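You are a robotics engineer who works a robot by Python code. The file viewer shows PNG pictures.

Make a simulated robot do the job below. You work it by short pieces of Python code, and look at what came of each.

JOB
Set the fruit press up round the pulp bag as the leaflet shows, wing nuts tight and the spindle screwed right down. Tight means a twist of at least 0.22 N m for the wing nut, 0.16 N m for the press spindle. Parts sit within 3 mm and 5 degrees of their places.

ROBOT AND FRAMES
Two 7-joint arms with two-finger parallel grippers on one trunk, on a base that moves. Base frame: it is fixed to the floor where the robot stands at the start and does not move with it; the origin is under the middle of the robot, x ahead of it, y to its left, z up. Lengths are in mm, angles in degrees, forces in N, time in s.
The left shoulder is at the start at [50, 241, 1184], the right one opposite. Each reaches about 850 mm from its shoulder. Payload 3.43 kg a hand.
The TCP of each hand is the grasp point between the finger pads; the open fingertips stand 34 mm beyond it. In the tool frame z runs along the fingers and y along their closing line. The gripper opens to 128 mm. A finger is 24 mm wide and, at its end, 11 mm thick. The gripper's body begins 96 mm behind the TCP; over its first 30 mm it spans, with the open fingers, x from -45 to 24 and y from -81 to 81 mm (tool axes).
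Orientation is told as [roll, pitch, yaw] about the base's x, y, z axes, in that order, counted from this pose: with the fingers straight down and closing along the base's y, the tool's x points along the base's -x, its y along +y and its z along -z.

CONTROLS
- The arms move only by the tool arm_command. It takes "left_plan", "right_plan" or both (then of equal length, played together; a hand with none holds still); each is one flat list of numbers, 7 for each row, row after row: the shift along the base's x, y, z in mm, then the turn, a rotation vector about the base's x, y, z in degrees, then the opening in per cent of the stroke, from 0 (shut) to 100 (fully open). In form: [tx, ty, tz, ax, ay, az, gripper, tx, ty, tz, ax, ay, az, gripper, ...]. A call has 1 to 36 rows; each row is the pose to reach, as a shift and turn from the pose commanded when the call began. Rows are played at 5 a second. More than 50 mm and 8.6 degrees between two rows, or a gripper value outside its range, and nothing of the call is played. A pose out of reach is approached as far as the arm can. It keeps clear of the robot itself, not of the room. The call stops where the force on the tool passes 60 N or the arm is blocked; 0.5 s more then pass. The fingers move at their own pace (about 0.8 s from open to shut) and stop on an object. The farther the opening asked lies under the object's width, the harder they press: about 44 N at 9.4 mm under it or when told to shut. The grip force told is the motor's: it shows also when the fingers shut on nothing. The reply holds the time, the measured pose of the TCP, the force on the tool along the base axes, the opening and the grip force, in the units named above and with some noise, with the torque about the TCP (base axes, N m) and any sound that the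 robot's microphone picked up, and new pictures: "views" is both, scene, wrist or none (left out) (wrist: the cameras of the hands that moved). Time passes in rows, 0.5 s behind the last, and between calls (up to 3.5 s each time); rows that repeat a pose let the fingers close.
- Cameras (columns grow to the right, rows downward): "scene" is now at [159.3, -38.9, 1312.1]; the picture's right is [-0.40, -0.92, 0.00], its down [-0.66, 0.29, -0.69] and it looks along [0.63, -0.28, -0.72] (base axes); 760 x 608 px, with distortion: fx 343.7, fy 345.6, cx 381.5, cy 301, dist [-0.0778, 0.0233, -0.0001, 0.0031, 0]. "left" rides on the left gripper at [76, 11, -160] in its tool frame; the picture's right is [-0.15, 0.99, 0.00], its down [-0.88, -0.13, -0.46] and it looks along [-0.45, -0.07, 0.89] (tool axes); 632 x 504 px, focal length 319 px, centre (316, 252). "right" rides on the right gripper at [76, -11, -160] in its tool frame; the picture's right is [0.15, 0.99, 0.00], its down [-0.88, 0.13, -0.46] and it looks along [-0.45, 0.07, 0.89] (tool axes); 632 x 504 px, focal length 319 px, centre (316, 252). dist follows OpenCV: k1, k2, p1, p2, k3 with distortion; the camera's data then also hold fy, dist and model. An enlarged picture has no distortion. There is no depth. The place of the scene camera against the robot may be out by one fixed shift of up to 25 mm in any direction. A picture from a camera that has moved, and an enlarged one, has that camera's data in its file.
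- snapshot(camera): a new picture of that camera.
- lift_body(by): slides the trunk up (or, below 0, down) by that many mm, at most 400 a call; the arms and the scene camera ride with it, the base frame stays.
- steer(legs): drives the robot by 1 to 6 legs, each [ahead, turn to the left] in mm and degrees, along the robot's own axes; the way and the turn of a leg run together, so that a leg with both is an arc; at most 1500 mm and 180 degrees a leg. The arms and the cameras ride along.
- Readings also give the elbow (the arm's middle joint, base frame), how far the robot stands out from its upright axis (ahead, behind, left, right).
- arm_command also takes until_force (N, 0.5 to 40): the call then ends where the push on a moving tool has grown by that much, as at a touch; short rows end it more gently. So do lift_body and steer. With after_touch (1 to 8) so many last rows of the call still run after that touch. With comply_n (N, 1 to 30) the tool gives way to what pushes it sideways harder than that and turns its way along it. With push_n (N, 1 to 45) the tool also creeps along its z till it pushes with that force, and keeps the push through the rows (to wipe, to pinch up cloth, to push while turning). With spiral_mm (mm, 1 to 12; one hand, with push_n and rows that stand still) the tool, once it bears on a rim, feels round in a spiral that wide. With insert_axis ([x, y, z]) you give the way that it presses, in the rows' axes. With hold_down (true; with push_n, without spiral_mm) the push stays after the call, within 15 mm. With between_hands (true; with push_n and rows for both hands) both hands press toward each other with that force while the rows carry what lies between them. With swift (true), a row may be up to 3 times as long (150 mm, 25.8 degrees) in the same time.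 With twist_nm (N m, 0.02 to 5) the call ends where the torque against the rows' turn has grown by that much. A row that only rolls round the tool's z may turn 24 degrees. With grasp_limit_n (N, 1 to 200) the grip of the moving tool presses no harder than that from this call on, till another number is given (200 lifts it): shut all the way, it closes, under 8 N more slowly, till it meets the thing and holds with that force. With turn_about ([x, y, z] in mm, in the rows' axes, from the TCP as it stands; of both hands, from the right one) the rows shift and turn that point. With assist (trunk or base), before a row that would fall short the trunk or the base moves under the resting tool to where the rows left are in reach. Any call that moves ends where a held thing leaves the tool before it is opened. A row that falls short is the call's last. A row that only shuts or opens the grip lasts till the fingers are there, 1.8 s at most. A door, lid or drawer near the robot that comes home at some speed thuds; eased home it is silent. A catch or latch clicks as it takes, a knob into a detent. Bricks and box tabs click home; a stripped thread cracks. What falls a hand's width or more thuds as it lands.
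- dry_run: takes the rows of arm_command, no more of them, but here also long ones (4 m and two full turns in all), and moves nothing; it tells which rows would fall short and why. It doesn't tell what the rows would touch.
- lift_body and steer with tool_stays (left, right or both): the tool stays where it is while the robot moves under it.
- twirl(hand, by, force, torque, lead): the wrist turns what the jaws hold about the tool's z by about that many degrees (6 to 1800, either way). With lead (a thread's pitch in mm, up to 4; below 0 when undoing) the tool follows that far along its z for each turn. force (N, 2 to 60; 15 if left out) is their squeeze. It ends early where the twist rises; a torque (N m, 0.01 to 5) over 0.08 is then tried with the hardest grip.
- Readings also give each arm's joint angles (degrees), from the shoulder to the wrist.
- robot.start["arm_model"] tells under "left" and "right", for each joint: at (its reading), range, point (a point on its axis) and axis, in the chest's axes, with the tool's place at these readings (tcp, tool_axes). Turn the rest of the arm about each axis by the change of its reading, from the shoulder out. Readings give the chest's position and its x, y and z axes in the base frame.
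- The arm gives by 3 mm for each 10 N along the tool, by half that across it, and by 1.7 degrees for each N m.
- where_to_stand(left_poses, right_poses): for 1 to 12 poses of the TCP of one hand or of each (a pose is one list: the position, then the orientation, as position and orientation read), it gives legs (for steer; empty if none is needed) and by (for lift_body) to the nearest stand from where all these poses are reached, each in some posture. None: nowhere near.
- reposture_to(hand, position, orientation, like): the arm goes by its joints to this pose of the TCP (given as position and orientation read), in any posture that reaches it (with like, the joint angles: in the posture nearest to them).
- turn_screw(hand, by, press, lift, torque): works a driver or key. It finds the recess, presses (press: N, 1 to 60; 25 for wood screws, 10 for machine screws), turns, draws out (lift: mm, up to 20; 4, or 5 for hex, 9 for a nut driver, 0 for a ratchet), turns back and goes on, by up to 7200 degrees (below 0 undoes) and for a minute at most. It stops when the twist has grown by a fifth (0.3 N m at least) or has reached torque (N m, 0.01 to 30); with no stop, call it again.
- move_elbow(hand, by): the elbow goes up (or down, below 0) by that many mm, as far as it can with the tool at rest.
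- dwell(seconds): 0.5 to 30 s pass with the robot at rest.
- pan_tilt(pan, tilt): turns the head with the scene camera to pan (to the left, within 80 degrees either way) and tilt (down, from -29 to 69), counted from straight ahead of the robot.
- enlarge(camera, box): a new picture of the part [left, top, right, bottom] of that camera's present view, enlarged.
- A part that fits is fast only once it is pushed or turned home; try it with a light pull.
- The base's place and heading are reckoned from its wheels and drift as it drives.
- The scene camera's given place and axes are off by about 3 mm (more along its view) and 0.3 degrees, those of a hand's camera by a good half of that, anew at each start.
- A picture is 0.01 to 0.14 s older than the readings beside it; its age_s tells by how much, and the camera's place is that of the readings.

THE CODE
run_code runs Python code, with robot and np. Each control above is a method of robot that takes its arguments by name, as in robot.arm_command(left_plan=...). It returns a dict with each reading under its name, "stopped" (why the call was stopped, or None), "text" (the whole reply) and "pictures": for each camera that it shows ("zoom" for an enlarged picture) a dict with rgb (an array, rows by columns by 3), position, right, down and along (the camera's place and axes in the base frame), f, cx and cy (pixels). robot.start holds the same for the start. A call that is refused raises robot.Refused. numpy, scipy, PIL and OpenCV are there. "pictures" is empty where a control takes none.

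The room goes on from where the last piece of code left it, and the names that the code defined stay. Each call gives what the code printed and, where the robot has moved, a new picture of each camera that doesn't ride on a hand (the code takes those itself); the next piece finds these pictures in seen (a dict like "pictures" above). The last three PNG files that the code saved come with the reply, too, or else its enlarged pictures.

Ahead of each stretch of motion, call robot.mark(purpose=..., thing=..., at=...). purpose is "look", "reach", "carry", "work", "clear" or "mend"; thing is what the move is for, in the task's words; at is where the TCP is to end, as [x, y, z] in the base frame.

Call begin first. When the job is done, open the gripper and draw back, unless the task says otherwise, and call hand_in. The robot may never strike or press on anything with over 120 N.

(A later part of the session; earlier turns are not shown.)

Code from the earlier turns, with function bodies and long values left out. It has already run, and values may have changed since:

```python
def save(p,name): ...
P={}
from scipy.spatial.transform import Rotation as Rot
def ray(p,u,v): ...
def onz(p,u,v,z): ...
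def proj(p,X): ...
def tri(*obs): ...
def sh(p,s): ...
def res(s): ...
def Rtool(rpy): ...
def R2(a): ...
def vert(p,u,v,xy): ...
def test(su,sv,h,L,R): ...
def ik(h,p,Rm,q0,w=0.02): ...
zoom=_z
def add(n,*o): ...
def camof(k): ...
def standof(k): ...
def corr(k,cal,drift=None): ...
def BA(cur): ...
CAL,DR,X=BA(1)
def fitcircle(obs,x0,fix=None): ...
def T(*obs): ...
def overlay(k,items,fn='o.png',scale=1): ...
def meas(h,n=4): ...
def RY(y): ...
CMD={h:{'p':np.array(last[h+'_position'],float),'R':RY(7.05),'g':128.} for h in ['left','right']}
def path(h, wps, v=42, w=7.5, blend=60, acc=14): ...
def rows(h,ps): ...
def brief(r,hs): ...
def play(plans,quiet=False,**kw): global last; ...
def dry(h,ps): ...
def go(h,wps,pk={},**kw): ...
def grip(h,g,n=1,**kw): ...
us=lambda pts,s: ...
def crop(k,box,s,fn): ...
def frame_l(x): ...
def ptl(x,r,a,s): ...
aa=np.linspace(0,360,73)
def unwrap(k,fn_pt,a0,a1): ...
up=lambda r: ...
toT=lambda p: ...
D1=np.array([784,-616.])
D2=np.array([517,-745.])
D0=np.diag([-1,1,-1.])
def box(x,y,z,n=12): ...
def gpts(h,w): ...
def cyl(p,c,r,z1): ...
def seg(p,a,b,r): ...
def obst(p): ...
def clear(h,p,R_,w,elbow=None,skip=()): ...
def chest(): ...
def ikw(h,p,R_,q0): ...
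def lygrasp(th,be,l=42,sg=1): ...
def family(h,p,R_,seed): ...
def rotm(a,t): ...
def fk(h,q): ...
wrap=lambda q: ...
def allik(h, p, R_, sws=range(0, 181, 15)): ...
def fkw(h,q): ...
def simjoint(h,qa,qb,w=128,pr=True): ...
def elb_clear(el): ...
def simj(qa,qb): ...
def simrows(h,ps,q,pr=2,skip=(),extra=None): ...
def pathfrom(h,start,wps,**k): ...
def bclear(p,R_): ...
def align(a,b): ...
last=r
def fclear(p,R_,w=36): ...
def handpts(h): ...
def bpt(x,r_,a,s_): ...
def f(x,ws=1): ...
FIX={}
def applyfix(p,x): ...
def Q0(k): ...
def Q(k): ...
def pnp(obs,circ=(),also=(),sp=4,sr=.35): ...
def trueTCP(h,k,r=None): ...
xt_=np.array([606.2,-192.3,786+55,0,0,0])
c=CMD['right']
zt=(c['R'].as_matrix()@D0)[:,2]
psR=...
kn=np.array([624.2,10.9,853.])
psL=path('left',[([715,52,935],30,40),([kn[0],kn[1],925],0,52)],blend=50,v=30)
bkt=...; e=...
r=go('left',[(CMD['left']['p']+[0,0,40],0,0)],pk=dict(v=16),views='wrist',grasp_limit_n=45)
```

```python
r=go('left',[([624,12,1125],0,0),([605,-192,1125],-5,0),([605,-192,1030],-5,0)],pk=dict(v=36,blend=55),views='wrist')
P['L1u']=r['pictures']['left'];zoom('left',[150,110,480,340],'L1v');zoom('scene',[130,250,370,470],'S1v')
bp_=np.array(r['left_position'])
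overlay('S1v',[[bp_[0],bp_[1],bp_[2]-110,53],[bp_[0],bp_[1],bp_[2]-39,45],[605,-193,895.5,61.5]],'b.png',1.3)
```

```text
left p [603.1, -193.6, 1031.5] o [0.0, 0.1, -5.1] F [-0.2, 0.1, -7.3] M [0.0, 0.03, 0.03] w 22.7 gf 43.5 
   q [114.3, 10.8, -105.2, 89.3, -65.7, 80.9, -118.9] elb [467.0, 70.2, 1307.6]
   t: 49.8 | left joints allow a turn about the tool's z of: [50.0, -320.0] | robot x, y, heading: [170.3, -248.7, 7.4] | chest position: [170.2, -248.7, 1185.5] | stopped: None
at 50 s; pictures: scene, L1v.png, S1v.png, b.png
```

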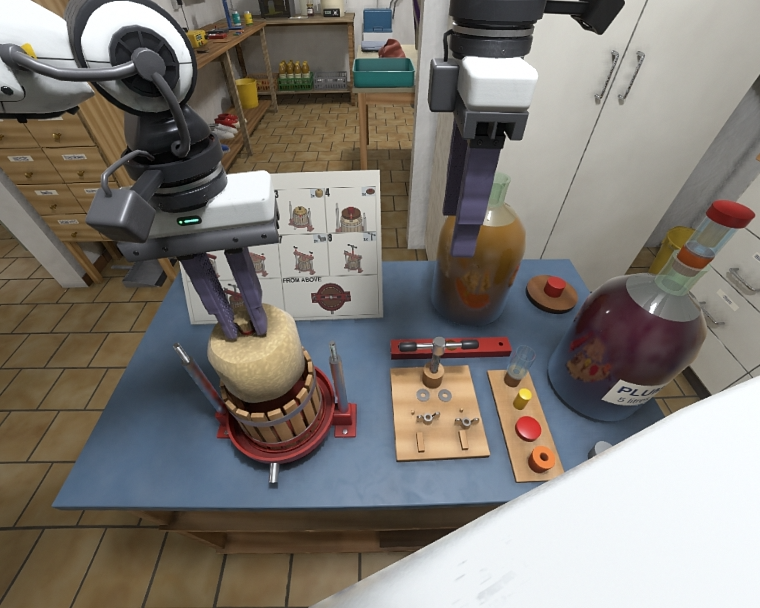

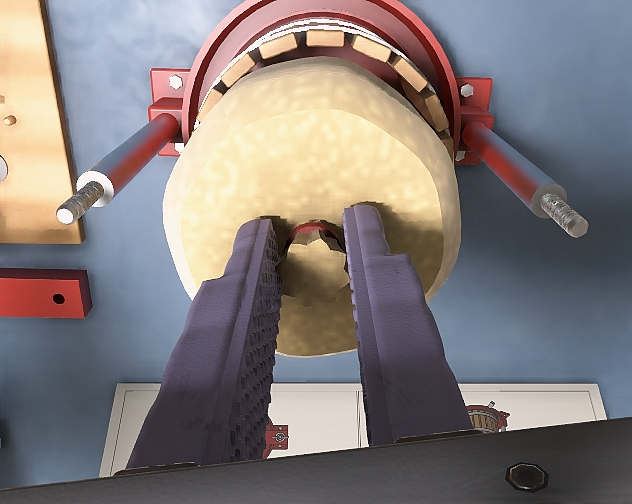

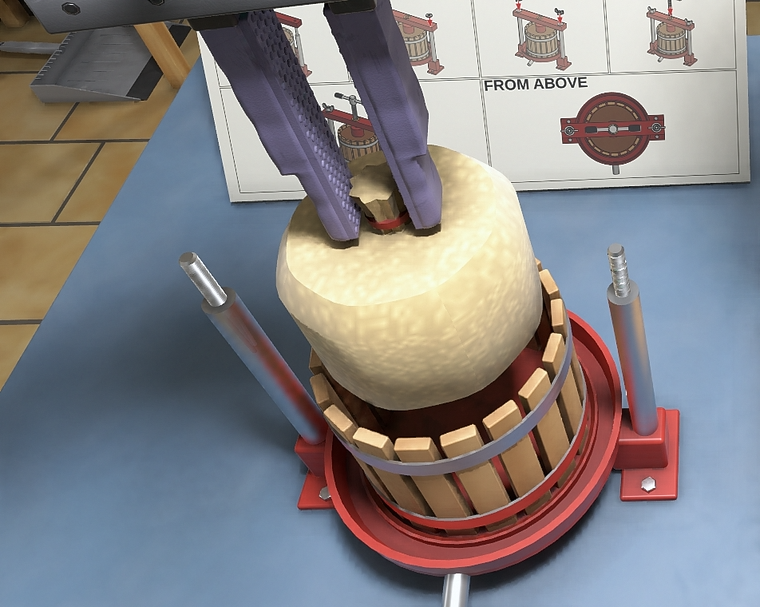

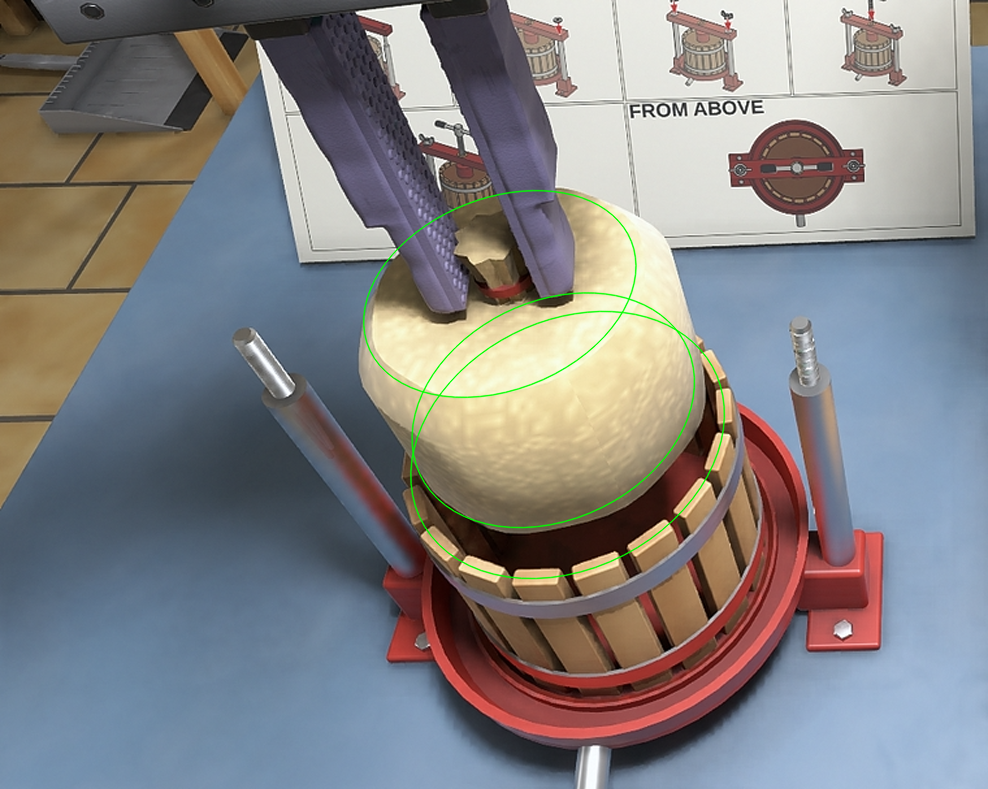

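```python
fx=pnp([('L1v',n,u,v) for n,u,v in [('rodR',65,215.5),('shR',95,188.5),('rodL',578,229),('shL',549,200),('bL',58.5,298.5),('screwR',176,82),('screwL',467,90)]])
tt=trueTCP('left','L1v');print(tt,T(('L1v',316,272),('S1v',374,182)),onz(Q('L1v'),316,272,tt[2]-11))
dxy=np.array([605.7,-192.7])-(tt[:2]+[-.3,0]);print(dxy);assert np.linalg.norm(dxy)<6
pc=CMD['left']['p']+np.r_[dxy,0]
r=go('left',[(pc-[0,0,8],-5,0),(pc-[0,0,105],-5,0)],pk=dict(v=10,blend=4),until_force=4)
zoom('left',[20,110,612,400],'L1w');zoom('scene',[160,300,370,492],'S1w')
```

```text
pnp [-1.27 -0.18  0.17 -0.04  0.13 -0.05] res [ 0.3 -0.4  0.1  0.1  0.1 -1.  -0.6  1.5 -0.   0.3 -0.9 -0.1  1.  -0.4]
[ 601.45 -193.96 1031.51] (array([ 604.1, -194.9, 1016. ]), [0.4, 0.4]) [ 601.88 -194.14 1020.51]
[4.55 1.26]
left p [609.1, -195.6, 923.2] o [0.1, 0.1, -5.0] F [-0.7, 0.5, -7.3] M [0.03, 0.02, 0.0] w 22.7 gf 43.5 
   q [104.6, 8.8, -112.5, 89.6, -74.5, 70.7, -116.9] elb [487.4, 62.7, 1257.2]
   t: 54.5 | left joints allow a turn about the tool's z of: [50.0, -310.0] | robot x, y, heading: [170.3, -248.7, 7.4] | chest position: [170.5, -248.0, 1183.8] | stopped: None
at 55 s; pictures: scene, L1w.png, S1w.png
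```

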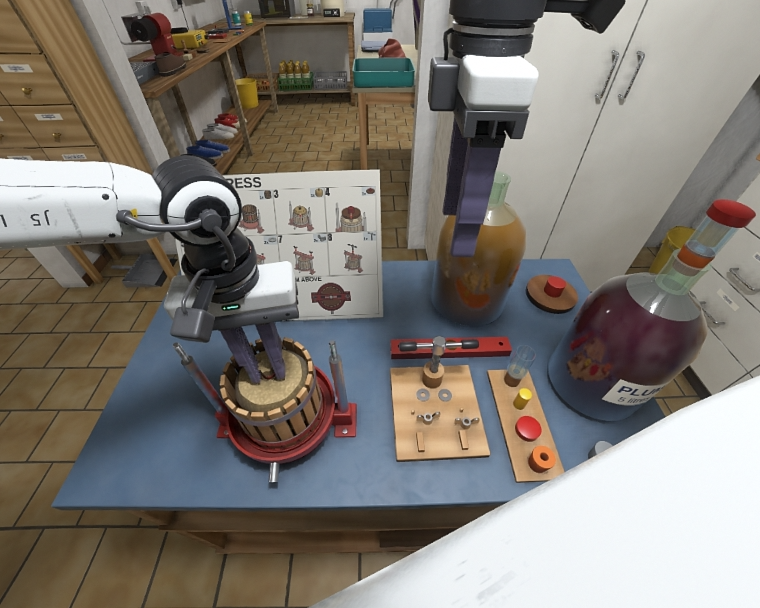

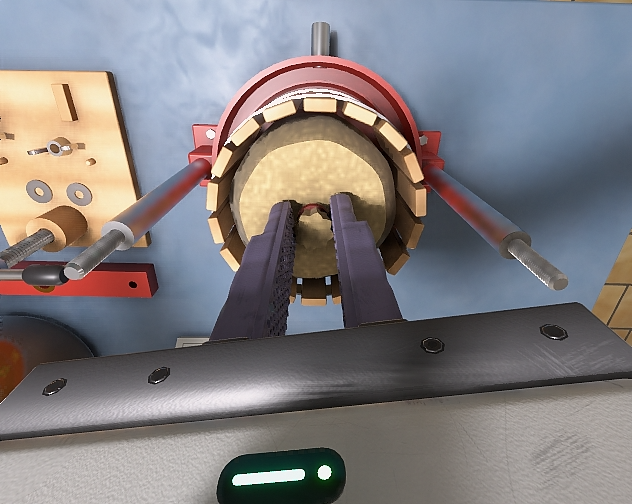

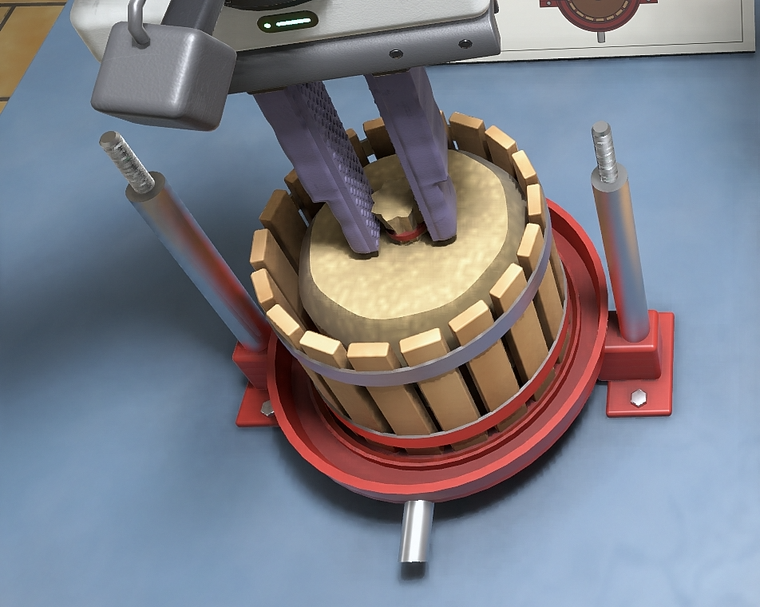

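```python
fx=pnp([('L1w',n,u,v) for n,u,v in [('rodR',71.5,272.5),('shR',119,235),('rodL',560.5,283.5),('shL',516,245.5),('bL',133,285),('screwR',210.5,134),('wA',79,193),('wB',39,191),('nA',53,148)]])
tt=trueTCP('left','L1w');print(tt,T(('L1w',316,230),('S1w',393,203)))
print(proj(Q('S1w'),X['rodL']),proj(Q('S1w'),X['rodR']),proj(Q('S1w'),X['screwR']),proj(Q('S1w'),tt-[0,0,11]))
zoom('left',[200,170,440,380],'L1x');FIX['L1x']=fx
overlay('L1x',[[605.7,-192.7,895.5,61.3],[tt[0],tt[1],tt[2]-11.5,12],[tt[0],tt[1],tt[2]-39,45]],'a.png',1.5)
overlay('S1w',[[605.7,-192.7,895.5,61.3],[tt[0],tt[1],tt[2]-11.5,12],[tt[0],tt[1],tt[2]-39,45]],'b.png',1.5)
```

```text
pnp [-2.09 -0.15 -0.37 -0.05 -0.   -0.01] res [ 1.2 -0.4 -1.8  0.4  0.1 -0.2  0.2  0.3 -0.3 -0.8  0.  -0.5 -0.3  1.2
 -0.6  0.   1.3 -0.1]
[ 607.02 -195.89  922.85] (array([ 609.3, -193.9,  906.6]), [0.3, 0.3])
[109.17 138.91] [600.55 128.11] [638.45 397.87] [395.33 198.96]
at 55 s; pictures: L1x.png, a.png, b.png
```

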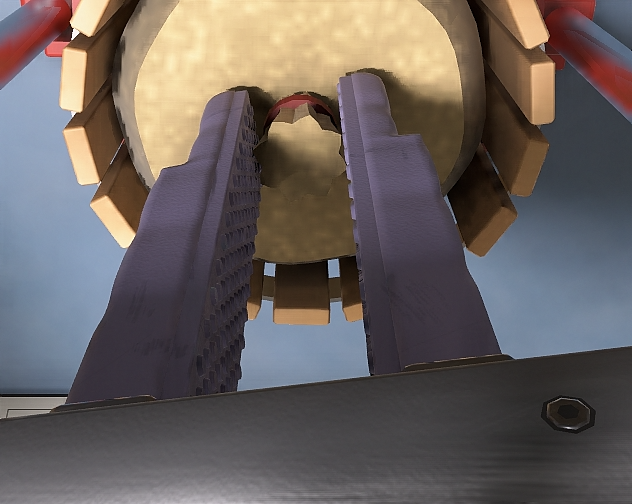

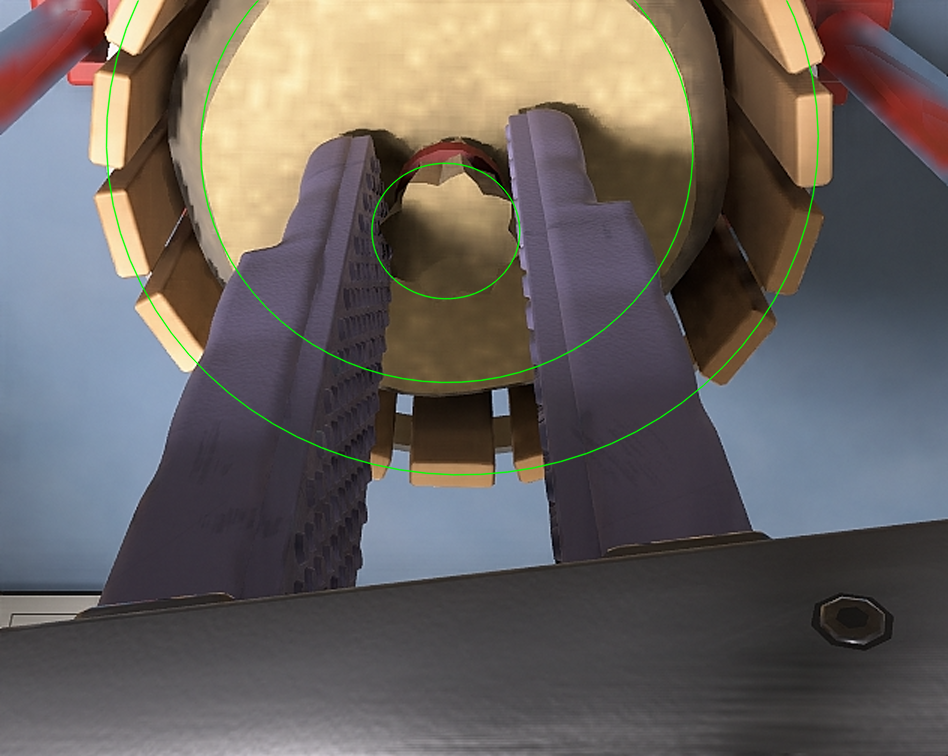

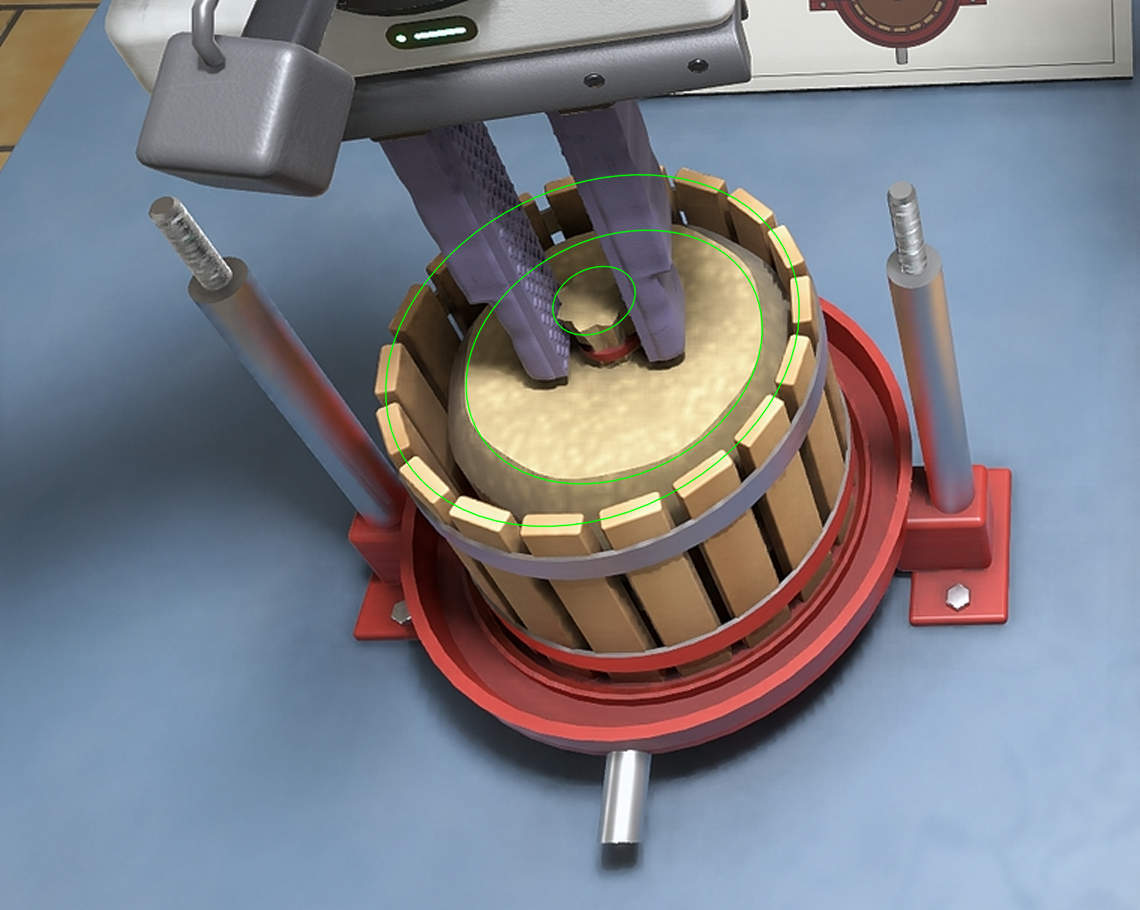

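```python
want=np.array([608.0,-192.6])   # in reading coordinates
c=CMD['left']
r=go('left',[(c['p']+[-.6,2.0,-9],-5,0)],pk=dict(v=3))
e=want-np.array(r['left_position'][:2]);print(e)
c=CMD['left']
r=go('left',[(c['p']+np.r_[.8*e,-1.5],-5,0),(c['p']+np.r_[.8*e,-14],-5,0)],pk=dict(v=2,blend=0),until_force=6)
```

```text
left p [609.9, -190.6, 916.3] o [0.0, 0.1, -5.1] F [-0.8, -0.6, -5.8] M [0.03, 0.03, 0.01] w 22.7 gf 43.4 
   q [103.9, 9.2, -113.1, 89.9, -75.3, 69.9, -116.8] elb [485.6, 65.2, 1252.9]
   t: 55.8 | left joints allow a turn about the tool's z of: [50.0, -310.0] | robot x, y, heading: [170.3, -248.7, 7.4] | chest position: [170.5, -248.1, 1183.8] | stopped: None
[-1.9 -2. ]
left p [608.0, -192.0, 909.5] o [0.1, 0.1, -5.1] F [-0.7, -0.2, -4.9] M [0.06, 0.01, -0.02] w 22.7 gf 43.1 
   q [103.3, 8.9, -113.4, 89.9, -75.9, 69.4, -116.4] elb [485.9, 64.1, 1249.4]
   t: 57.7 | left joints allow a turn about the tool's z of: [50.0, -310.0] | robot x, y, heading: [170.3, -248.7, 7.4] | chest position: [170.3, -248.1, 1183.7] | stopped in row 7 (left hand): the force on the tool changed by as much as was asked; the commanded pose now lies on the row's line, as far along as the tool got | stopped: stopped in row 7 (left hand): the force on the tool changed by as much as was asked; the commanded pose now lies on the row's line, as far along as the tool got
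at 58 s; pictures: scene
```

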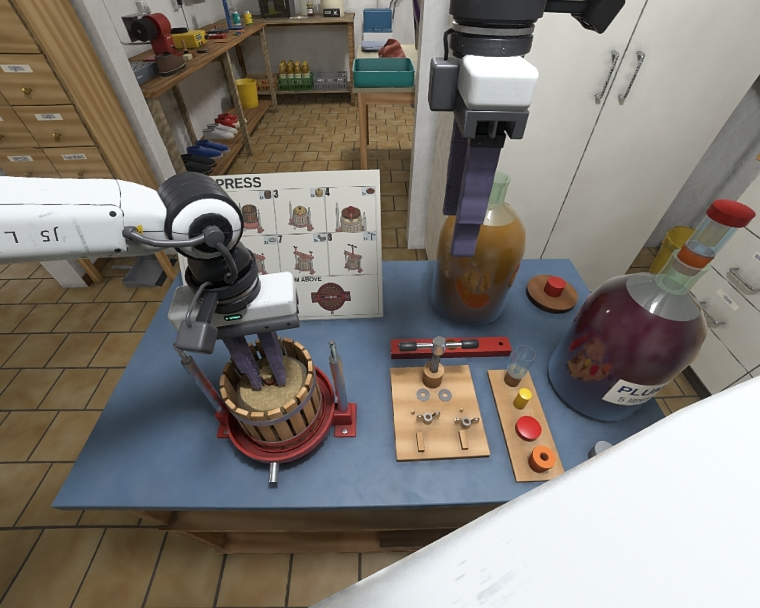

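```python
robot.mark(purpose='clear',thing='pulp bag',at=[600,110,1050])
r=grip('left',42,1,quiet=True)
c=CMD['left']
r=go('left',[(c['p']+[0,0,150],-8,60),([600,110,1050],[0,-25,-85],128)],pk=dict(blend=45),views='wrist')
P['L1y']=r['pictures']['left'];overlay('L1y',[],'a.png',1.3)
zoom('scene',[160,300,370,492],'S1y');overlay('S1y',[[606.2,-192.4,895.5,61.3],[606.2,-192.4,897.5,12],[606.2,-192.4,870.5,45]],'b.png',1.5)
pl=fitcircle([('S1q',[(175,280),(300,193),(578,370),(440,462),(250,395),(520,272),(215,210),(545,435)])],[738,-813,755,55],fix=755);print(pl)
for z in [780,783,786]: print(z,fitcircle([('S1q',[(336,236),(390,204),(483,266),(430,297),(365,279),(450,222)])],[738,-813,755,20],fix=z))
print(fitcircle([('S1q',[(159,320),(230,429),(420,494),(520,471)])],[738,-813,755,55],fix=741))
```

```text
Traceback (most recent call last):
  File "code54", line 5, in <module>
    r=go('left',[(c['p']+[0,0,150],-8,60),([600,110,1050],[0,-25,-85],128)],pk=dict(blend=45),views='wrist')
  File "code20", line 59, in go
    if 'every row' not in t: raise RuntimeError(t)
                             ^^^^^^^^^^^^^^^^^^^^^
RuntimeError: left hand would fall short: row 11, 12, 13, 14, 15, 16, 17 (row 11: joint 7 at its end (1 is at the shoulder); short by 17.0 mm and 5.0 degrees; another posture of the arm reaches the last pose; with assist the robot looks for a place from which the rows are in reach)
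at 59 s; pictures: scene
```

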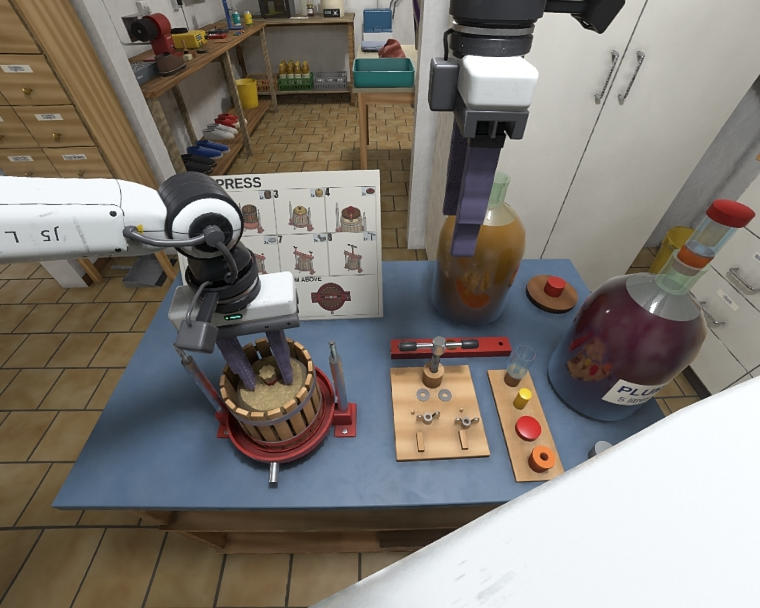

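```python
robot.mark(purpose='clear',thing='pulp bag',at=[655,80,1050])
c=CMD['left']
r=go('left',[(c['p']+[0,0,150],-5,50),([655,80,1050],[-40,0,0],100)],pk=dict(blend=45),views='wrist')
P['L1y']=r['pictures']['left'];overlay('L1y',[],'a.png',1.3)
zoom('scene',[160,300,370,492],'S1y');overlay('S1y',[[606.2,-192.4,895.5,61.3],[606.2,-192.4,897.5,12],[606.2,-192.4,870.5,45]],'b.png',1.5)
pl=fitcircle([('S1q',[(175,280),(300,193),(578,370),(440,462),(250,395),(520,272),(215,210),(545,435)])],[738,-813,755,55],fix=755);print(pl)
for z in [780,783,786]: print(z,fitcircle([('S1q',[(336,236),(390,204),(483,266),(430,297),(365,279),(450,222)])],[738,-813,755,20],fix=z))
print(fitcircle([('S1q',[(159,320),(230,429),(420,494),(520,471)])],[738,-813,755,55],fix=741))
```

```text
left p [652.1, 79.2, 1051.7] o [-40.0, -0.1, 0.1] F [0.6, -0.2, 0.8] M [0.02, 0.02, 0.01] w 98.6 gf 0.1 
   q [98.5, 54.5, -94.7, 70.9, -46.6, 86.8, -170.5] elb [351.2, 259.5, 1211.6]
   t: 61.6 | left joints allow a turn about the tool's z of: [0.0, -360.0] | robot x, y, heading: [170.3, -248.7, 7.4] | chest position: [169.8, -248.8, 1184.0] | stopped: None
(array([ 738.2, -813.3,   56.9]), 1.45)
780 (array([ 741. , -817.1,   20.3]), 0.6)
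783 (array([ 738.6, -814. ,   20.2]), 0.59)
786 (array([ 736.1, -811. ,   20.1]), 0.59)
(array([ 738.2, -813.5,   57.4]), 0.09)
at 62 s; pictures: scene, a.png, S1y.png, b.png
```

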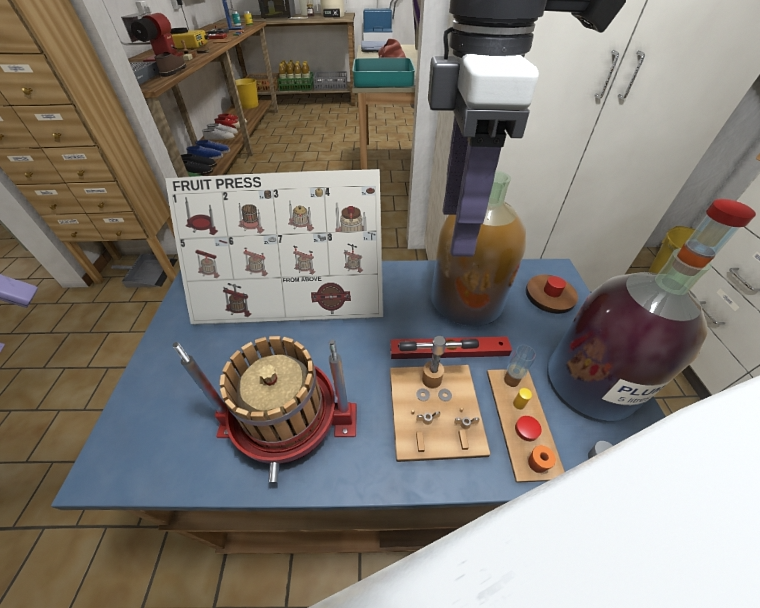

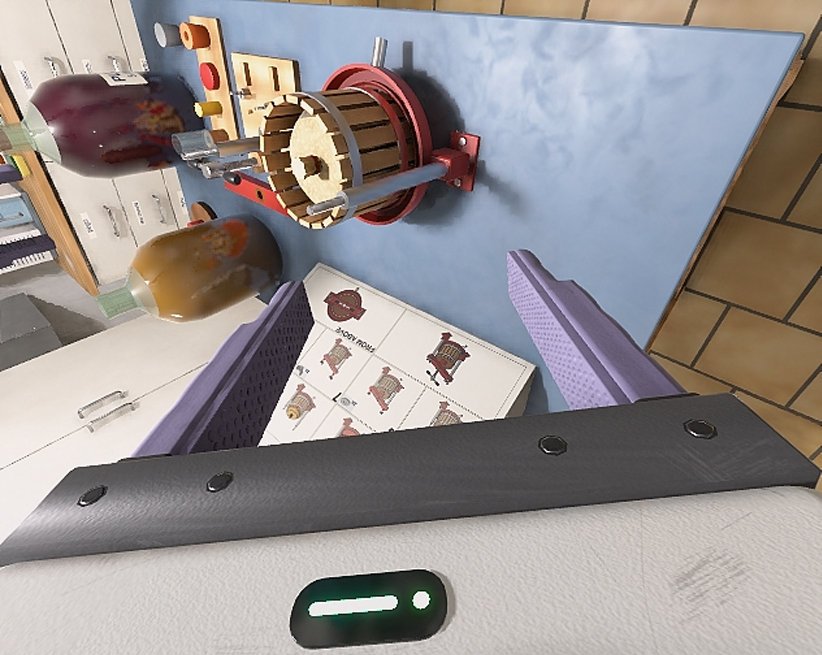

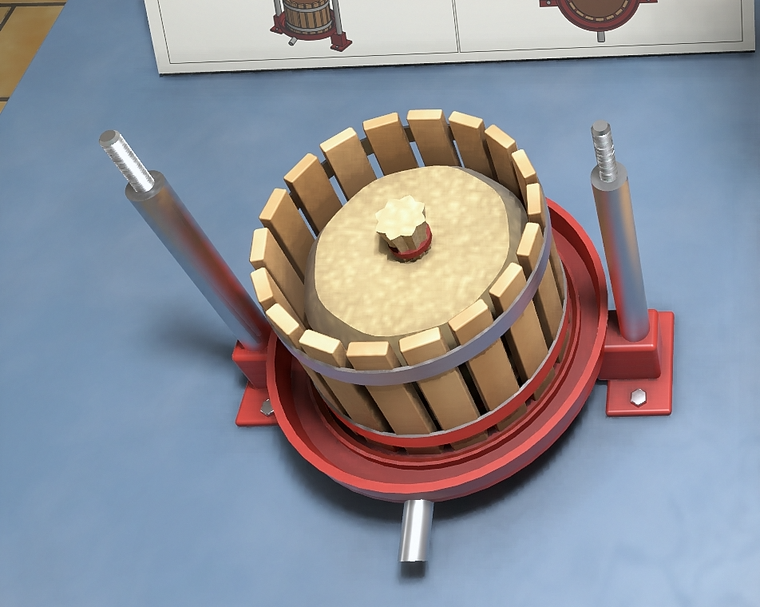

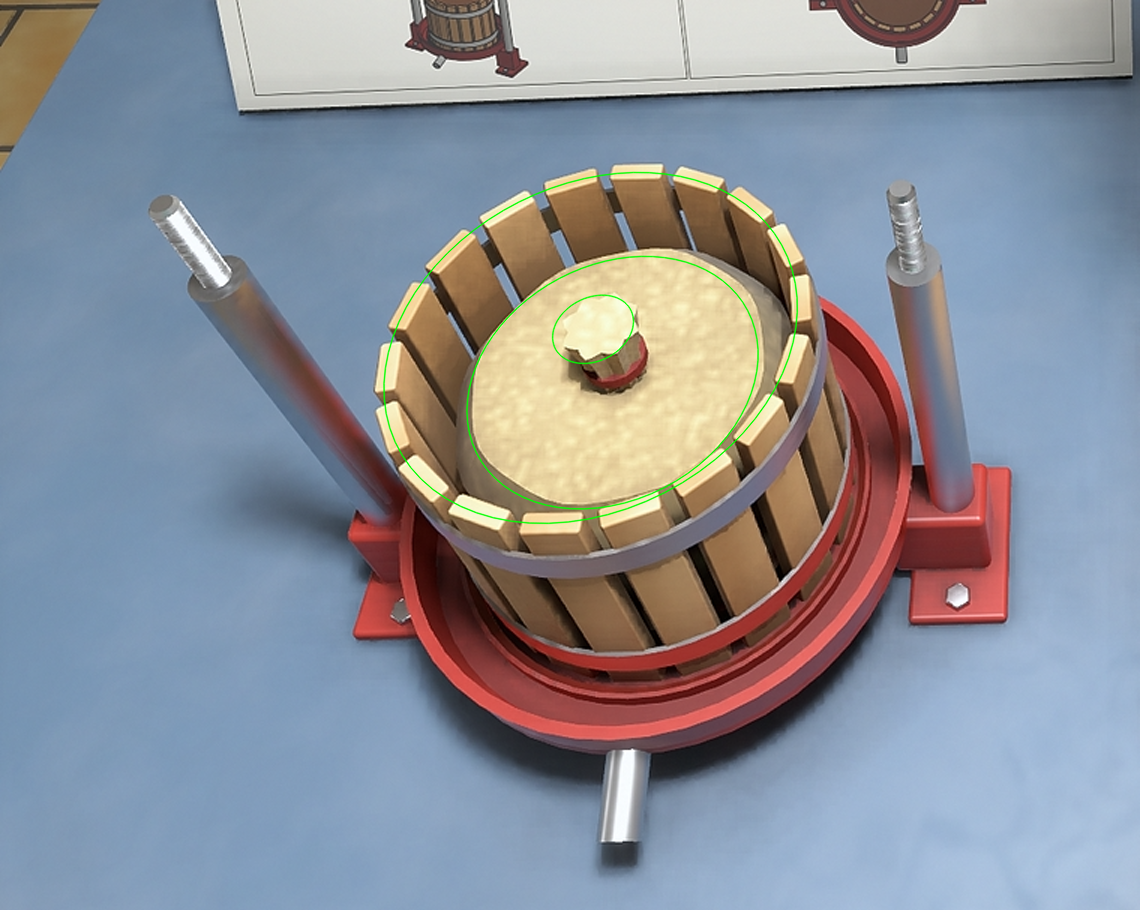

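```python
zoom('left',[130,40,380,200],'L1z')
PL=np.array([738.3,-813.4])
def arm_clear(h,q):
    c,A=chest();t,b,pts=fk(h,q);S,E,W=[c+A@pts[i] for i in (1,3,5)]
    def d2(v): return np.minimum.reduce([cyl(v,D2,21,1114),cyl(v,D2,85,975),cyl(v,D1,22,1040),cyl(v,D1,85,960),cyl(v,D1,50,995)]).min()
    return round(d2(np.linspace(E,W,25))-42),round(d2(E[None])-62),round(d2(np.linspace(S,E,15))-52)
D1=np.array([782,-615.])
def plR(yaw,tilt): return RY(yaw)*Rot.from_euler('y',tilt,degrees=True)
for yaw,tilt in [(80,15),(100,20),(120,20),(110,25)]:
    R_=plR(yaw,tilt);zt=(R_.as_matrix()@D0)[:,2];p=np.r_[PL,771]-22*zt
    print(yaw,tilt,p,clear('right',p,R_,64,skip=['table']))
    for sw,q,el,m in allik('right',p,R_,[-10,5,20,35,50,65]):
        if q[4]>0: print('  ',sw,q.round(),el.round(),arm_clear('right',q))
```

```text
80 15 [ 739.29 -807.79  792.25] [(12, 'wrist', 'D1'), (27, 'body', 'D1'), (64, 'body', 'D2')]
   35 [  89.   46. -146.   38.  122.  -58.  -86.] [ 498. -666. 1164.] (11, 16, 26)
   50 [  84.   49. -128.   38.  107.  -63.  -84.] [ 488. -678. 1150.] (-3, 1, 11)
   65 [  78.   51. -109.   38.   92.  -68.  -83.] [ 478. -685. 1133.] (-13, -8, 2)
100 20 [ 736.99 -805.99  791.67] [(-2, 'body', 'D1'), (0, 'wrist', 'D1'), (40, 'body', 'D2')]
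   50 [  91.   55. -134.   55.   94.  -55.  -88.] [ 469. -701. 1172.] (-15, 11, 21)
   65 [  80.   58. -112.   55.   81.  -62.  -88.] [ 454. -713. 1146.] (-34, -2, 8)
120 20 [ 734.54 -806.88  791.67] [(-13, 'body', 'D1'), (16, 'body', 'D2'), (21, 'wrist', 'D1')]
   50 [  95.   60. -138.   63.   91.  -46. -104.] [ 447. -721. 1184.] (-32, 26, 36)
   65 [  81.   65. -113.   63.   79.  -54. -104.] [ 428. -734. 1154.] (-49, 17, 27)
110 25 [ 735.12 -804.66  790.94] [(-24, 'body', 'D1'), (-3, 'wrist', 'D1'), (21, 'body', 'D2')]
   50 [  94.   58. -137.   64.   82.  -50.  -85.] [ 457. -713. 1181.] (-22, 20, 30)
   65 [  81.   62. -113.   64.   71.  -58.  -87.] [ 438. -726. 1151.] (-39, 8, 18)
at 62 s; pictures: L1z.png
```

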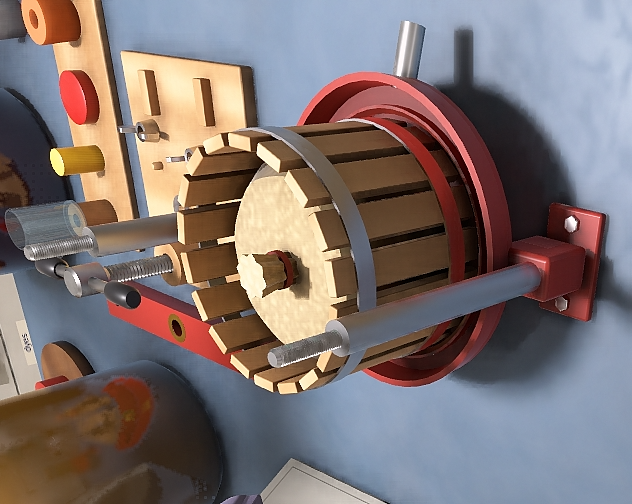

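```python
pnp([('L1z',n,u,v) for n,u,v in [('rodL',274,357),('rodR',29,253),('screwL',572,223),('bM',177,329),('sp',73,282),('shL',338,338)]])
pnp([('S1y',n,u,v) for n,u,v in [('rodL',109,138),('rodR',601,128),('screwR',638.5,396),('shL',145,185),('shR',609,177)]],sp=1,sr=.1)
print('knot',T(('L1z',251,275),('S1y',401,218)))
_ob=obst
def obst(p):
    o=_ob(p);o['D1']=np.minimum.reduce([cyl(p,D1,22,1040),cyl(p,D1,85,950),cyl(p,D1,65,978),cyl(p,D1,45,992)]);o['D2']=np.minimum.reduce([cyl(p,D2,22,1114),cyl(p,D2,85,950),cyl(p,D2,65,978),cyl(p,D2,45,992)]);return o
keep=last
for dl,dz in [(20,0),(30,0),(40,0),(50,0),(30,30)]:
    last={'chest position':[170,-248.6,1185+dz],'chest axes':RY(7.05+dl).as_matrix().T}
    for yaw,tilt in [(80,0),(85,10)]:
        R_=plR(yaw,tilt);zt=(R_.as_matrix()@D0)[:,2];p=np.r_[PL,771]-22*zt
        print(dl,dz,yaw,tilt,clear('right',p,R_,64,skip=['table'])[:2])
        for sw,q,el,m in allik('right',p,R_,[15,35,55,75]):
            if q[4]>0: print('     ',sw,q.round(),el.round(),arm_clear('right',q))
last=keep
```

```text
pnp [ 0.39 -0.47  0.12  0.03  0.25  0.06] res [-0.5  0.2  0.9 -0.1 -0.3 -0.   1.9 -0.4 -2.4  0.5  0.5 -0.1]
pnp [ 0.5   0.18  0.28 -0.01  0.06  0.03] res [ 0.3 -0.5 -0.4 -1.  -0.   1.1  0.3  1.  -0.4 -0.8]
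knot (array([ 607.7, -194.3,  894.9]), [0.0, 0.0])
20 0 80 0 [(64, 'body', 'D2'), (70, 'wrist', 'D1')]
      55 [  51.   86.  -89.   45.  117.  -62. -101.] [ 492. -701. 1160.] (-19, -7, 3)
      75 [ -5.  81. -15.  45.  98. -70. -98.] [ 476. -706. 1130.] (-42, -23, -13)
20 0 85 10 [(36, 'wrist', 'D1'), (41, 'body', 'D1')]
      35 [-54. 101.  -2.  57. 122. -49. -94.] [ 516. -684. 1204.] (23, 36, 46)
      55 [  96.   88. -135.   57.  102.  -58.  -89.] [ 489. -704. 1174.] (-10, 5, 15)
      75 [-17.  82.  -3.  57.  84. -68. -89.] [ 468. -711. 1135.] (-40, -18, -8)
30 0 80 0 [(64, 'body', 'D2'), (70, 'wrist', 'D1')]
      15 [  71.   87. -146.   31.  163.  -59. -122.] [ 549. -653. 1199.] (40, 36, 46)
      35 [  64.   97. -120.   46.  138.  -56. -110.] [ 524. -672. 1185.] (18, 26, 36)
      55 [ 100.  102. -138.   46.  117.  -62. -105.] [ 501. -684. 1161.] (-9, 1, 11)
      75 [ -60.   72.   41.   46.   97.  -70. -102.] [ 485. -688. 1131.] (-26, -14, -4)
      75 [ 120.  108. -139.   46.   97.  -70. -102.] [ 485. -688. 1131.] (-26, -14, -4)
30 0 85 10 [(36, 'wrist', 'D1'), (41, 'body', 'D1')]
      15 [ -50.   96.  -26.   44.  150.  -47. -113.] [ 557. -644. 1226.] (61, 58, 68)
      35 [ 40.  99. -97.  59. 121. -48. -97.] [ 524. -671. 1207.] (33, 46, 56)
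      55 [  87.  103. -126.   59.  101.  -57.  -93.] [ 495. -688. 1176.] (-1, 12, 22)
      75 [ 114.  110. -134.   59.   83.  -67.  -92.] [ 473. -694. 1136.] (-26, -11, -1)
40 0 80 0 [(64, 'body', 'D2'), (70, 'wrist', 'D1')]
      35 [  87.  109. -143.   41.  139.  -58. -117.] [ 536. -645. 1174.] (32, 39, 49)
      55 [  99.  114. -136.   41.  118.  -64. -112.] [ 516. -654. 1154.] (12, 18, 28)
      75 [ 110.  119. -127.   41.   99.  -70. -109.] [ 501. -657. 1127.] (2, 8, 18)
40 0 85 10 [(36, 'wrist', 'D1'), (41, 'body', 'D1')]
      15 [  48.  105. -125.   56.  147.  -41. -113.] [ 565. -624. 1220.] (56, 90, 100)
      35 [  72.  111. -130.   56.  123.  -48. -104.] [ 532. -647. 1202.] (44, 56, 66)
      55 [  90.  117. -128.   56.  102.  -57.  -99.] [ 503. -661. 1173.] (14, 25, 35)
      75 [ 105.  122. -124.   56.   84.  -66.  -98.] [ 482. -666. 1135.] (-2, 7, 17)
50 0 80 0 [(64, 'body', 'D2'), (70, 'wrist', 'D1')]
      55 [ 105.  123. -139.   25.  121.  -68. -123.] [ 545. -607. 1131.] (52, 59, 69)
      75 [ 110.  125. -124.   25.  101.  -72. -122.] [ 537. -608. 1117.] (47, 56, 66)
50 0 85 10 [(36, 'wrist', 'D1'), (41, 'body', 'D1')]
      35 [  84.  122. -141.   48.  126.  -50. -113.] [ 542. -614. 1187.] (56, 72, 82)
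      55 [  93.  128. -131.   48.  105.  -58. -108.] [ 517. -625. 1162.] (39, 48, 58)
      75 [ 103.  132. -120.   48.   87.  -66. -107.] [ 499. -627. 1130.] (30, 38, 48)
30 30 80 0 [(64, 'body', 'D2'), (70, 'wrist', 'D1')]
      15 [ -60.   92.  -16.   41.  162.  -52. -120.] [ 552. -651. 1200.] (46, 55, 65)
      55 [ -56.   78.   18.   41.  117.  -61. -107.] [ 509. -676. 1168.] (1, 10, 20)
      75 [ -46.   72.   27.   41.   97.  -67. -105.] [ 494. -679. 1142.] (-15, -6, 4)
30 30 85 10 [(36, 'wrist', 'D1'), (41, 'body', 'D1')]
      35 [  62.   96. -119.   55.  121.  -47.  -98.] [ 530. -668. 1212.] (39, 52, 62)
      55 [ 106.  102. -145.   55.  100.  -55.  -94.] [ 502. -683. 1184.] (8, 20, 30)
      75 [ 125.  110. -146.   55.   83.  -65.  -93.] [ 480. -687. 1148.] (-17, -4, 6)
      75 [-55.  70.  34.  55.  83. -65. -93.] [ 480. -687. 1148.] (-17, -4, 6)
at 62 s; pictures: none, as the robot has not moved
```

```python
zoom('scene',[165,325,345,435],'S1A');zoom('left',[195,62,295,180],'L1A');P['R1A']=robot.snapshot(camera='right')['pictures']['right'];save(P['R1A'],'R1A.png')
```

```text
at 62 s; pictures: S1A.png, L1A.png, R1A.png
```

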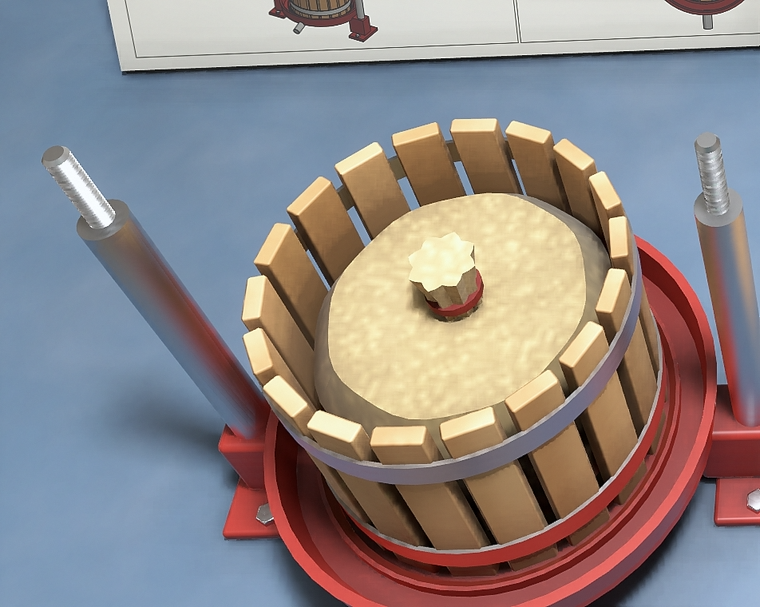

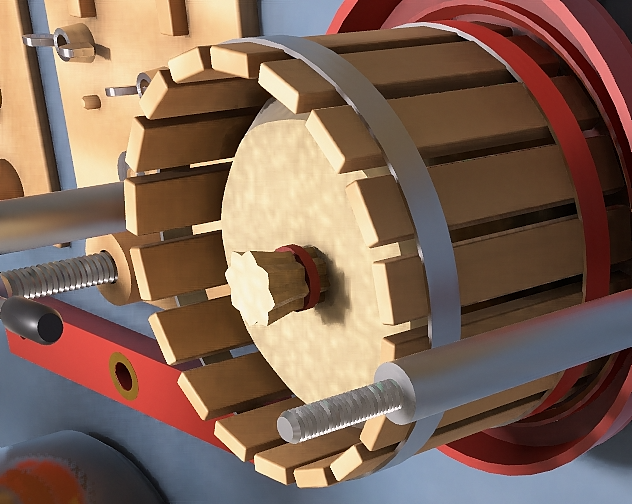

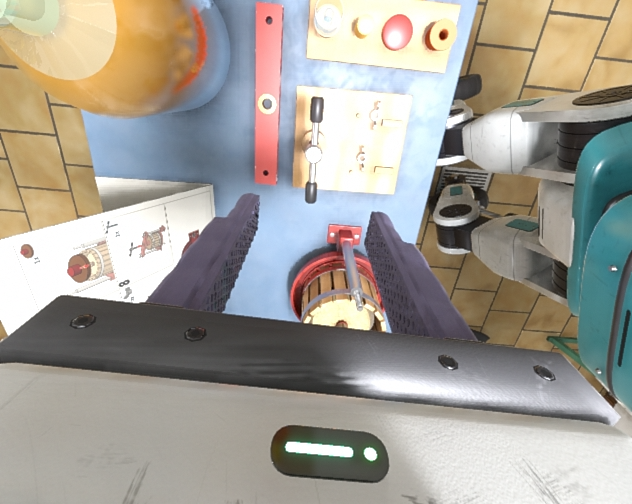

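```python
FIX['L1A']=FIX['L1z'];FIX['S1A']=FIX['S1y']
print(proj(Q('S1A'),[X['rodL'],X['rodR'],X['shL'],X['shR']]),'obs (55,156),(707,142),(103,220),(719,209)')
print(proj(Q('L1A'),[X['rodL'],X['shL']]),'obs (286,429),(395,394)')
sA=[(253,298),(272,248),(309,199),(358,159),(416,134),(476,125),(529,132),(573,155),(605,192),(619,238),(611,290),(581,343),(532,392),(468,424),(399,437),(335,428),(286,398),(257,352)]
lA=[(156,92),(136,143),(132,205),(141,273),(163,340),(194,395),(234,440),(274,467),(311,476),(345,464),(384,294),(363,214),(326,141),(281,87),(233,63),(189,65)]
print(fitcircle([('S1A',sA),('L1A',lA)],[606,-192,895,61]))
kS=[(410,259),(420,244),(437,237),(454,233),(474,245),(474,265),(455,285),(429,290),(410,278)]
kL=[(232,252),(249,251),(266,272),(275,303),(268,324),(249,324),(232,302),(225,273)]
print(fitcircle([('S1A',[kS[0]]+kS[3:]),('L1A',kL)],[606,-192,895,12]),T(('S1A',442,262),('L1A',*np.mean(kL,0))))
```

```text
[[ 55.5  155.8 ]
 [707.31 141.87]
 [103.32 219.83]
 [717.9  207.14]] obs (55,156),(707,142),(103,220),(719,209)
[[287.11 425.37]
 [396.63 392.86]] obs (286,429),(395,394)
(array([ 606.5, -193. ,  894.1,   61.3]), 1.3)
(array([ 608.3, -194.3,  895. ,   11.7]), 0.48) (array([ 608. , -194.2,  894.9]), [0.1, 0.1])
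at 62 s; pictures: none, as the robot has not moved
```

```python
for uv,z in [((470,75),100),((470,75),200),((452,105),520),((530,100),700),((600,88),850)]:
    p=onz(Q('R1A'),*uv,z);print(z,(R2(-7.05)@(p[:2]-[170,-248.6])).round())
keep=last
for dl,tilt in [(46,8),(50,8)]:
    last={'chest position':[170,-248.6,1185],'chest axes':RY(7.05+dl).as_matrix().T}
    q0=np.array(keep['right_joint angles']);p0,R0,_=fkw('right',q0)
    R_=plR(95,tilt);zt=(R_.as_matrix()@D0)[:,2];p=np.r_[PL,771]-22*zt
    ps=pathfrom('right',(p0,R0,70),[([690,-560,1115],plR(105,4),70),([*p[:2]+[-12,8],1100],R_,70),(p,R_,66)],blend=[100,60])
    q=q0;print(dl,tilt)
    for i,(pp,RR,g) in enumerate(ps):
        q,e,el=ikw('right',pp,RR,q)
        if i%2==0 or i==len(ps)-1: print(pp.round(),q.round(),round(e),el.round(),arm_clear('right',q),clear('right',pp,RR,g,skip=['table'])[:2])
last=keep
```

```text
100 [-107. -225.]
200 [ -65. -234.]
520 [ 113. -216.]
700 [  57. -213.]
850 [  65. -233.]
46 8
[ 622.  -82. 1111.] [ 125.   55. -103.  108.  114.  -99.  -12.] 0 [ 684. -369. 1292.] (308, 288, 298) [(116, 'fing', 'rodL'), (202, 'fing', 'rodR')]
[ 630. -141. 1111.] [ 128.   65. -103.  115.  114. -104.  -12.] 0 [ 683. -423. 1272.] (260, 240, 250) [(116, 'fing', 'rodL'), (159, 'fing', 'rodR')]
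[ 642. -221. 1112.] [ 132.   80. -101.  123.  114. -113.  -14.] 0 [ 668. -490. 1231.] (199, 179, 189) [(121, 'fing', 'rodR'), (151, 'fing', 'rodL')]
[ 653. -300. 1113.] [ 169.   84. -139.  124.  113. -114.  -17.] 47 [ 652. -519. 1227.] (191, 171, 181) [(118, 'fing', 'rodR'), (213, 'fing', 'rodL')]
[ 664. -380. 1113.] [ 169.   82. -145.  122.  110. -114.  -19.] 124 [ 653. -517. 1233.] (197, 177, 187) [(150, 'fing', 'rodR'), (208, 'fing', 'D1')]
[ 676. -460. 1114.] [ 167.   83. -146.  120.  106. -114.  -20.] 200 [ 654. -516. 1231.] (195, 175, 185) [(144, 'fing', 'D1'), (209, 'fing', 'rodR')]
[ 687. -540. 1114.] [ 161.   74. -146.    3.   73. -114. -135.] 215 [ 656. -493. 1272.] (222, 216, 226) [(76, 'fing', 'D1'), (180, 'body', 'D1')]
[ 699. -620. 1111.] [ 169.   75. -146.    3.   60. -114. -136.] 170 [ 650. -505. 1272.] (221, 215, 225) [(40, 'fing', 'D1'), (141, 'fing', 'D2')]
[ 711. -700. 1106.] [ 157.   36.   67.   86. -145.  -67. -170.] 0 [ 601. -401. 1410.] (249, 384, 335) [(60, 'fing', 'D1'), (120, 'fing', 'D2')]
[ 723. -778. 1094.] [ 165.   49.   59.   67. -144.  -71. -166.] 0 [ 611. -469. 1373.] (236, 312, 301) [(118, 'fing', 'D1'), (120, 'body', 'D2')]
[ 729. -804. 1023.] [ 168.   58.   59.   64. -143.  -64. -166.] 0 [ 622. -501. 1334.] (190, 268, 269) [(97, 'fing', 'D2'), (100, 'fing', 'D1')]
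[ 732. -806.  942.] [ 169.   65.   63.   64. -141.  -55. -166.] 0 [ 632. -517. 1298.] (151, 236, 243) [(81, 'fing', 'D2'), (83, 'body', 'D1')]
[ 735. -809.  861.] [ 169.   75.   65.   60. -139.  -49. -165.] 0 [ 638. -534. 1247.] (96, 189, 199) [(46, 'body', 'D1'), (48, 'body', 'D2')]
[ 738. -810.  802.] [ 169.   84.   65.   53. -137.  -47. -164.] 0 [ 637. -545. 1199.] (65, 149, 159) [(39, 'body', 'D1'), (46, 'wrist', 'D1')]
[ 738. -810.  793.] [ 169.   86.   65.   51. -137.  -46. -163.] 0 [ 637. -546. 1191.] (61, 143, 153) [(39, 'body', 'D1'), (44, 'wrist', 'D1')]
50 8
[ 609.  -51. 1111.] [ 125.   55. -103.  108.  114.  -99.  -12.] 0 [ 691. -333. 1292.] (330, 310, 320) [(122, 'fing', 'rodL'), (226, 'fing', 'rodR')]
[ 618. -112. 1111.] [ 128.   66. -103.  116.  114. -104.  -11.] 0 [ 694. -389. 1271.] (278, 258, 268) [(114, 'fing', 'rodL'), (178, 'fing', 'rodR')]
[ 631. -194. 1112.] [ 133.   81. -101.  125.  115. -113.  -12.] 0 [ 682. -459. 1228.] (207, 187, 197) [(129, 'fing', 'rodR'), (133, 'fing', 'rodL')]
[ 645. -276. 1113.] [ 169.   84. -138.  127.  115. -114.  -13.] 55 [ 670. -485. 1227.] (197, 177, 187) [(116, 'fing', 'rodR'), (190, 'fing', 'rodL')]
[ 658. -358. 1113.] [ 169.   83. -143.  128.  113. -114.  -10.] 134 [ 670. -483. 1233.] (203, 183, 193) [(138, 'fing', 'rodR'), (213, 'fing', 'spindle')]
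[ 671. -441. 1114.] [ 169.   80. -146.  135.  114. -114.   -1.] 211 [ 670. -479. 1245.] (215, 195, 205) [(160, 'fing', 'D1'), (193, 'fing', 'rodR')]
[ 684. -523. 1114.] [ 169.   77. -146.  143.  119. -114.   10.] 285 [ 668. -473. 1263.] (233, 213, 223) [(92, 'fing', 'D1'), (186, 'body', 'D1')]
[ 697. -605. 1112.] [ 169.   73. -146.  143.  124. -114.   15.] 359 [ 665. -468. 1281.] (251, 231, 241) [(42, 'fing', 'D1'), (148, 'fing', 'D2')]
[ 709. -687. 1107.] [ 169.   70. -146.  143.  128. -114.   19.] 434 [ 662. -462. 1296.] (267, 247, 257) [(52, 'fing', 'D1'), (120, 'fing', 'D2')]
[ 721. -769. 1098.] [ 169.   68. -146.  143.  131. -114.   23.] 510 [ 659. -457. 1307.] (279, 259, 269) [(115, 'fing', 'D1'), (123, 'body', 'D2')]
[ 729. -804. 1030.] [  81.  140.  -80.   60.   86.  -94. -118.] 0 [ 458. -640. 1223.] (88, 86, 96) [(100, 'fing', 'D2'), (103, 'fing', 'D1')]
[ 732. -806.  947.] [  90.  140.  -91.   61.   83.  -86. -117.] 0 [ 458. -643. 1183.] (40, 57, 67) [(81, 'fing', 'D2'), (86, 'body', 'D1')]
[ 735. -809.  863.] [ 100.  138. -102.   56.   79.  -78. -118.] 0 [ 469. -637. 1142.] (12, 39, 49) [(46, 'body', 'D1'), (48, 'body', 'D2')]
[ 738. -810.  802.] [ 109.  136. -110.   49.   77.  -72. -120.] 0 [ 485. -627. 1110.] (22, 39, 49) [(39, 'body', 'D1'), (46, 'wrist', 'D1')]
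[ 738. -810.  793.] [ 111.  135. -112.   47.   77.  -71. -121.] 0 [ 489. -624. 1105.] (25, 41, 51) [(39, 'body', 'D1'), (44, 'wrist', 'D1')]
at 62 s; pictures: none, as the robot has not moved
```

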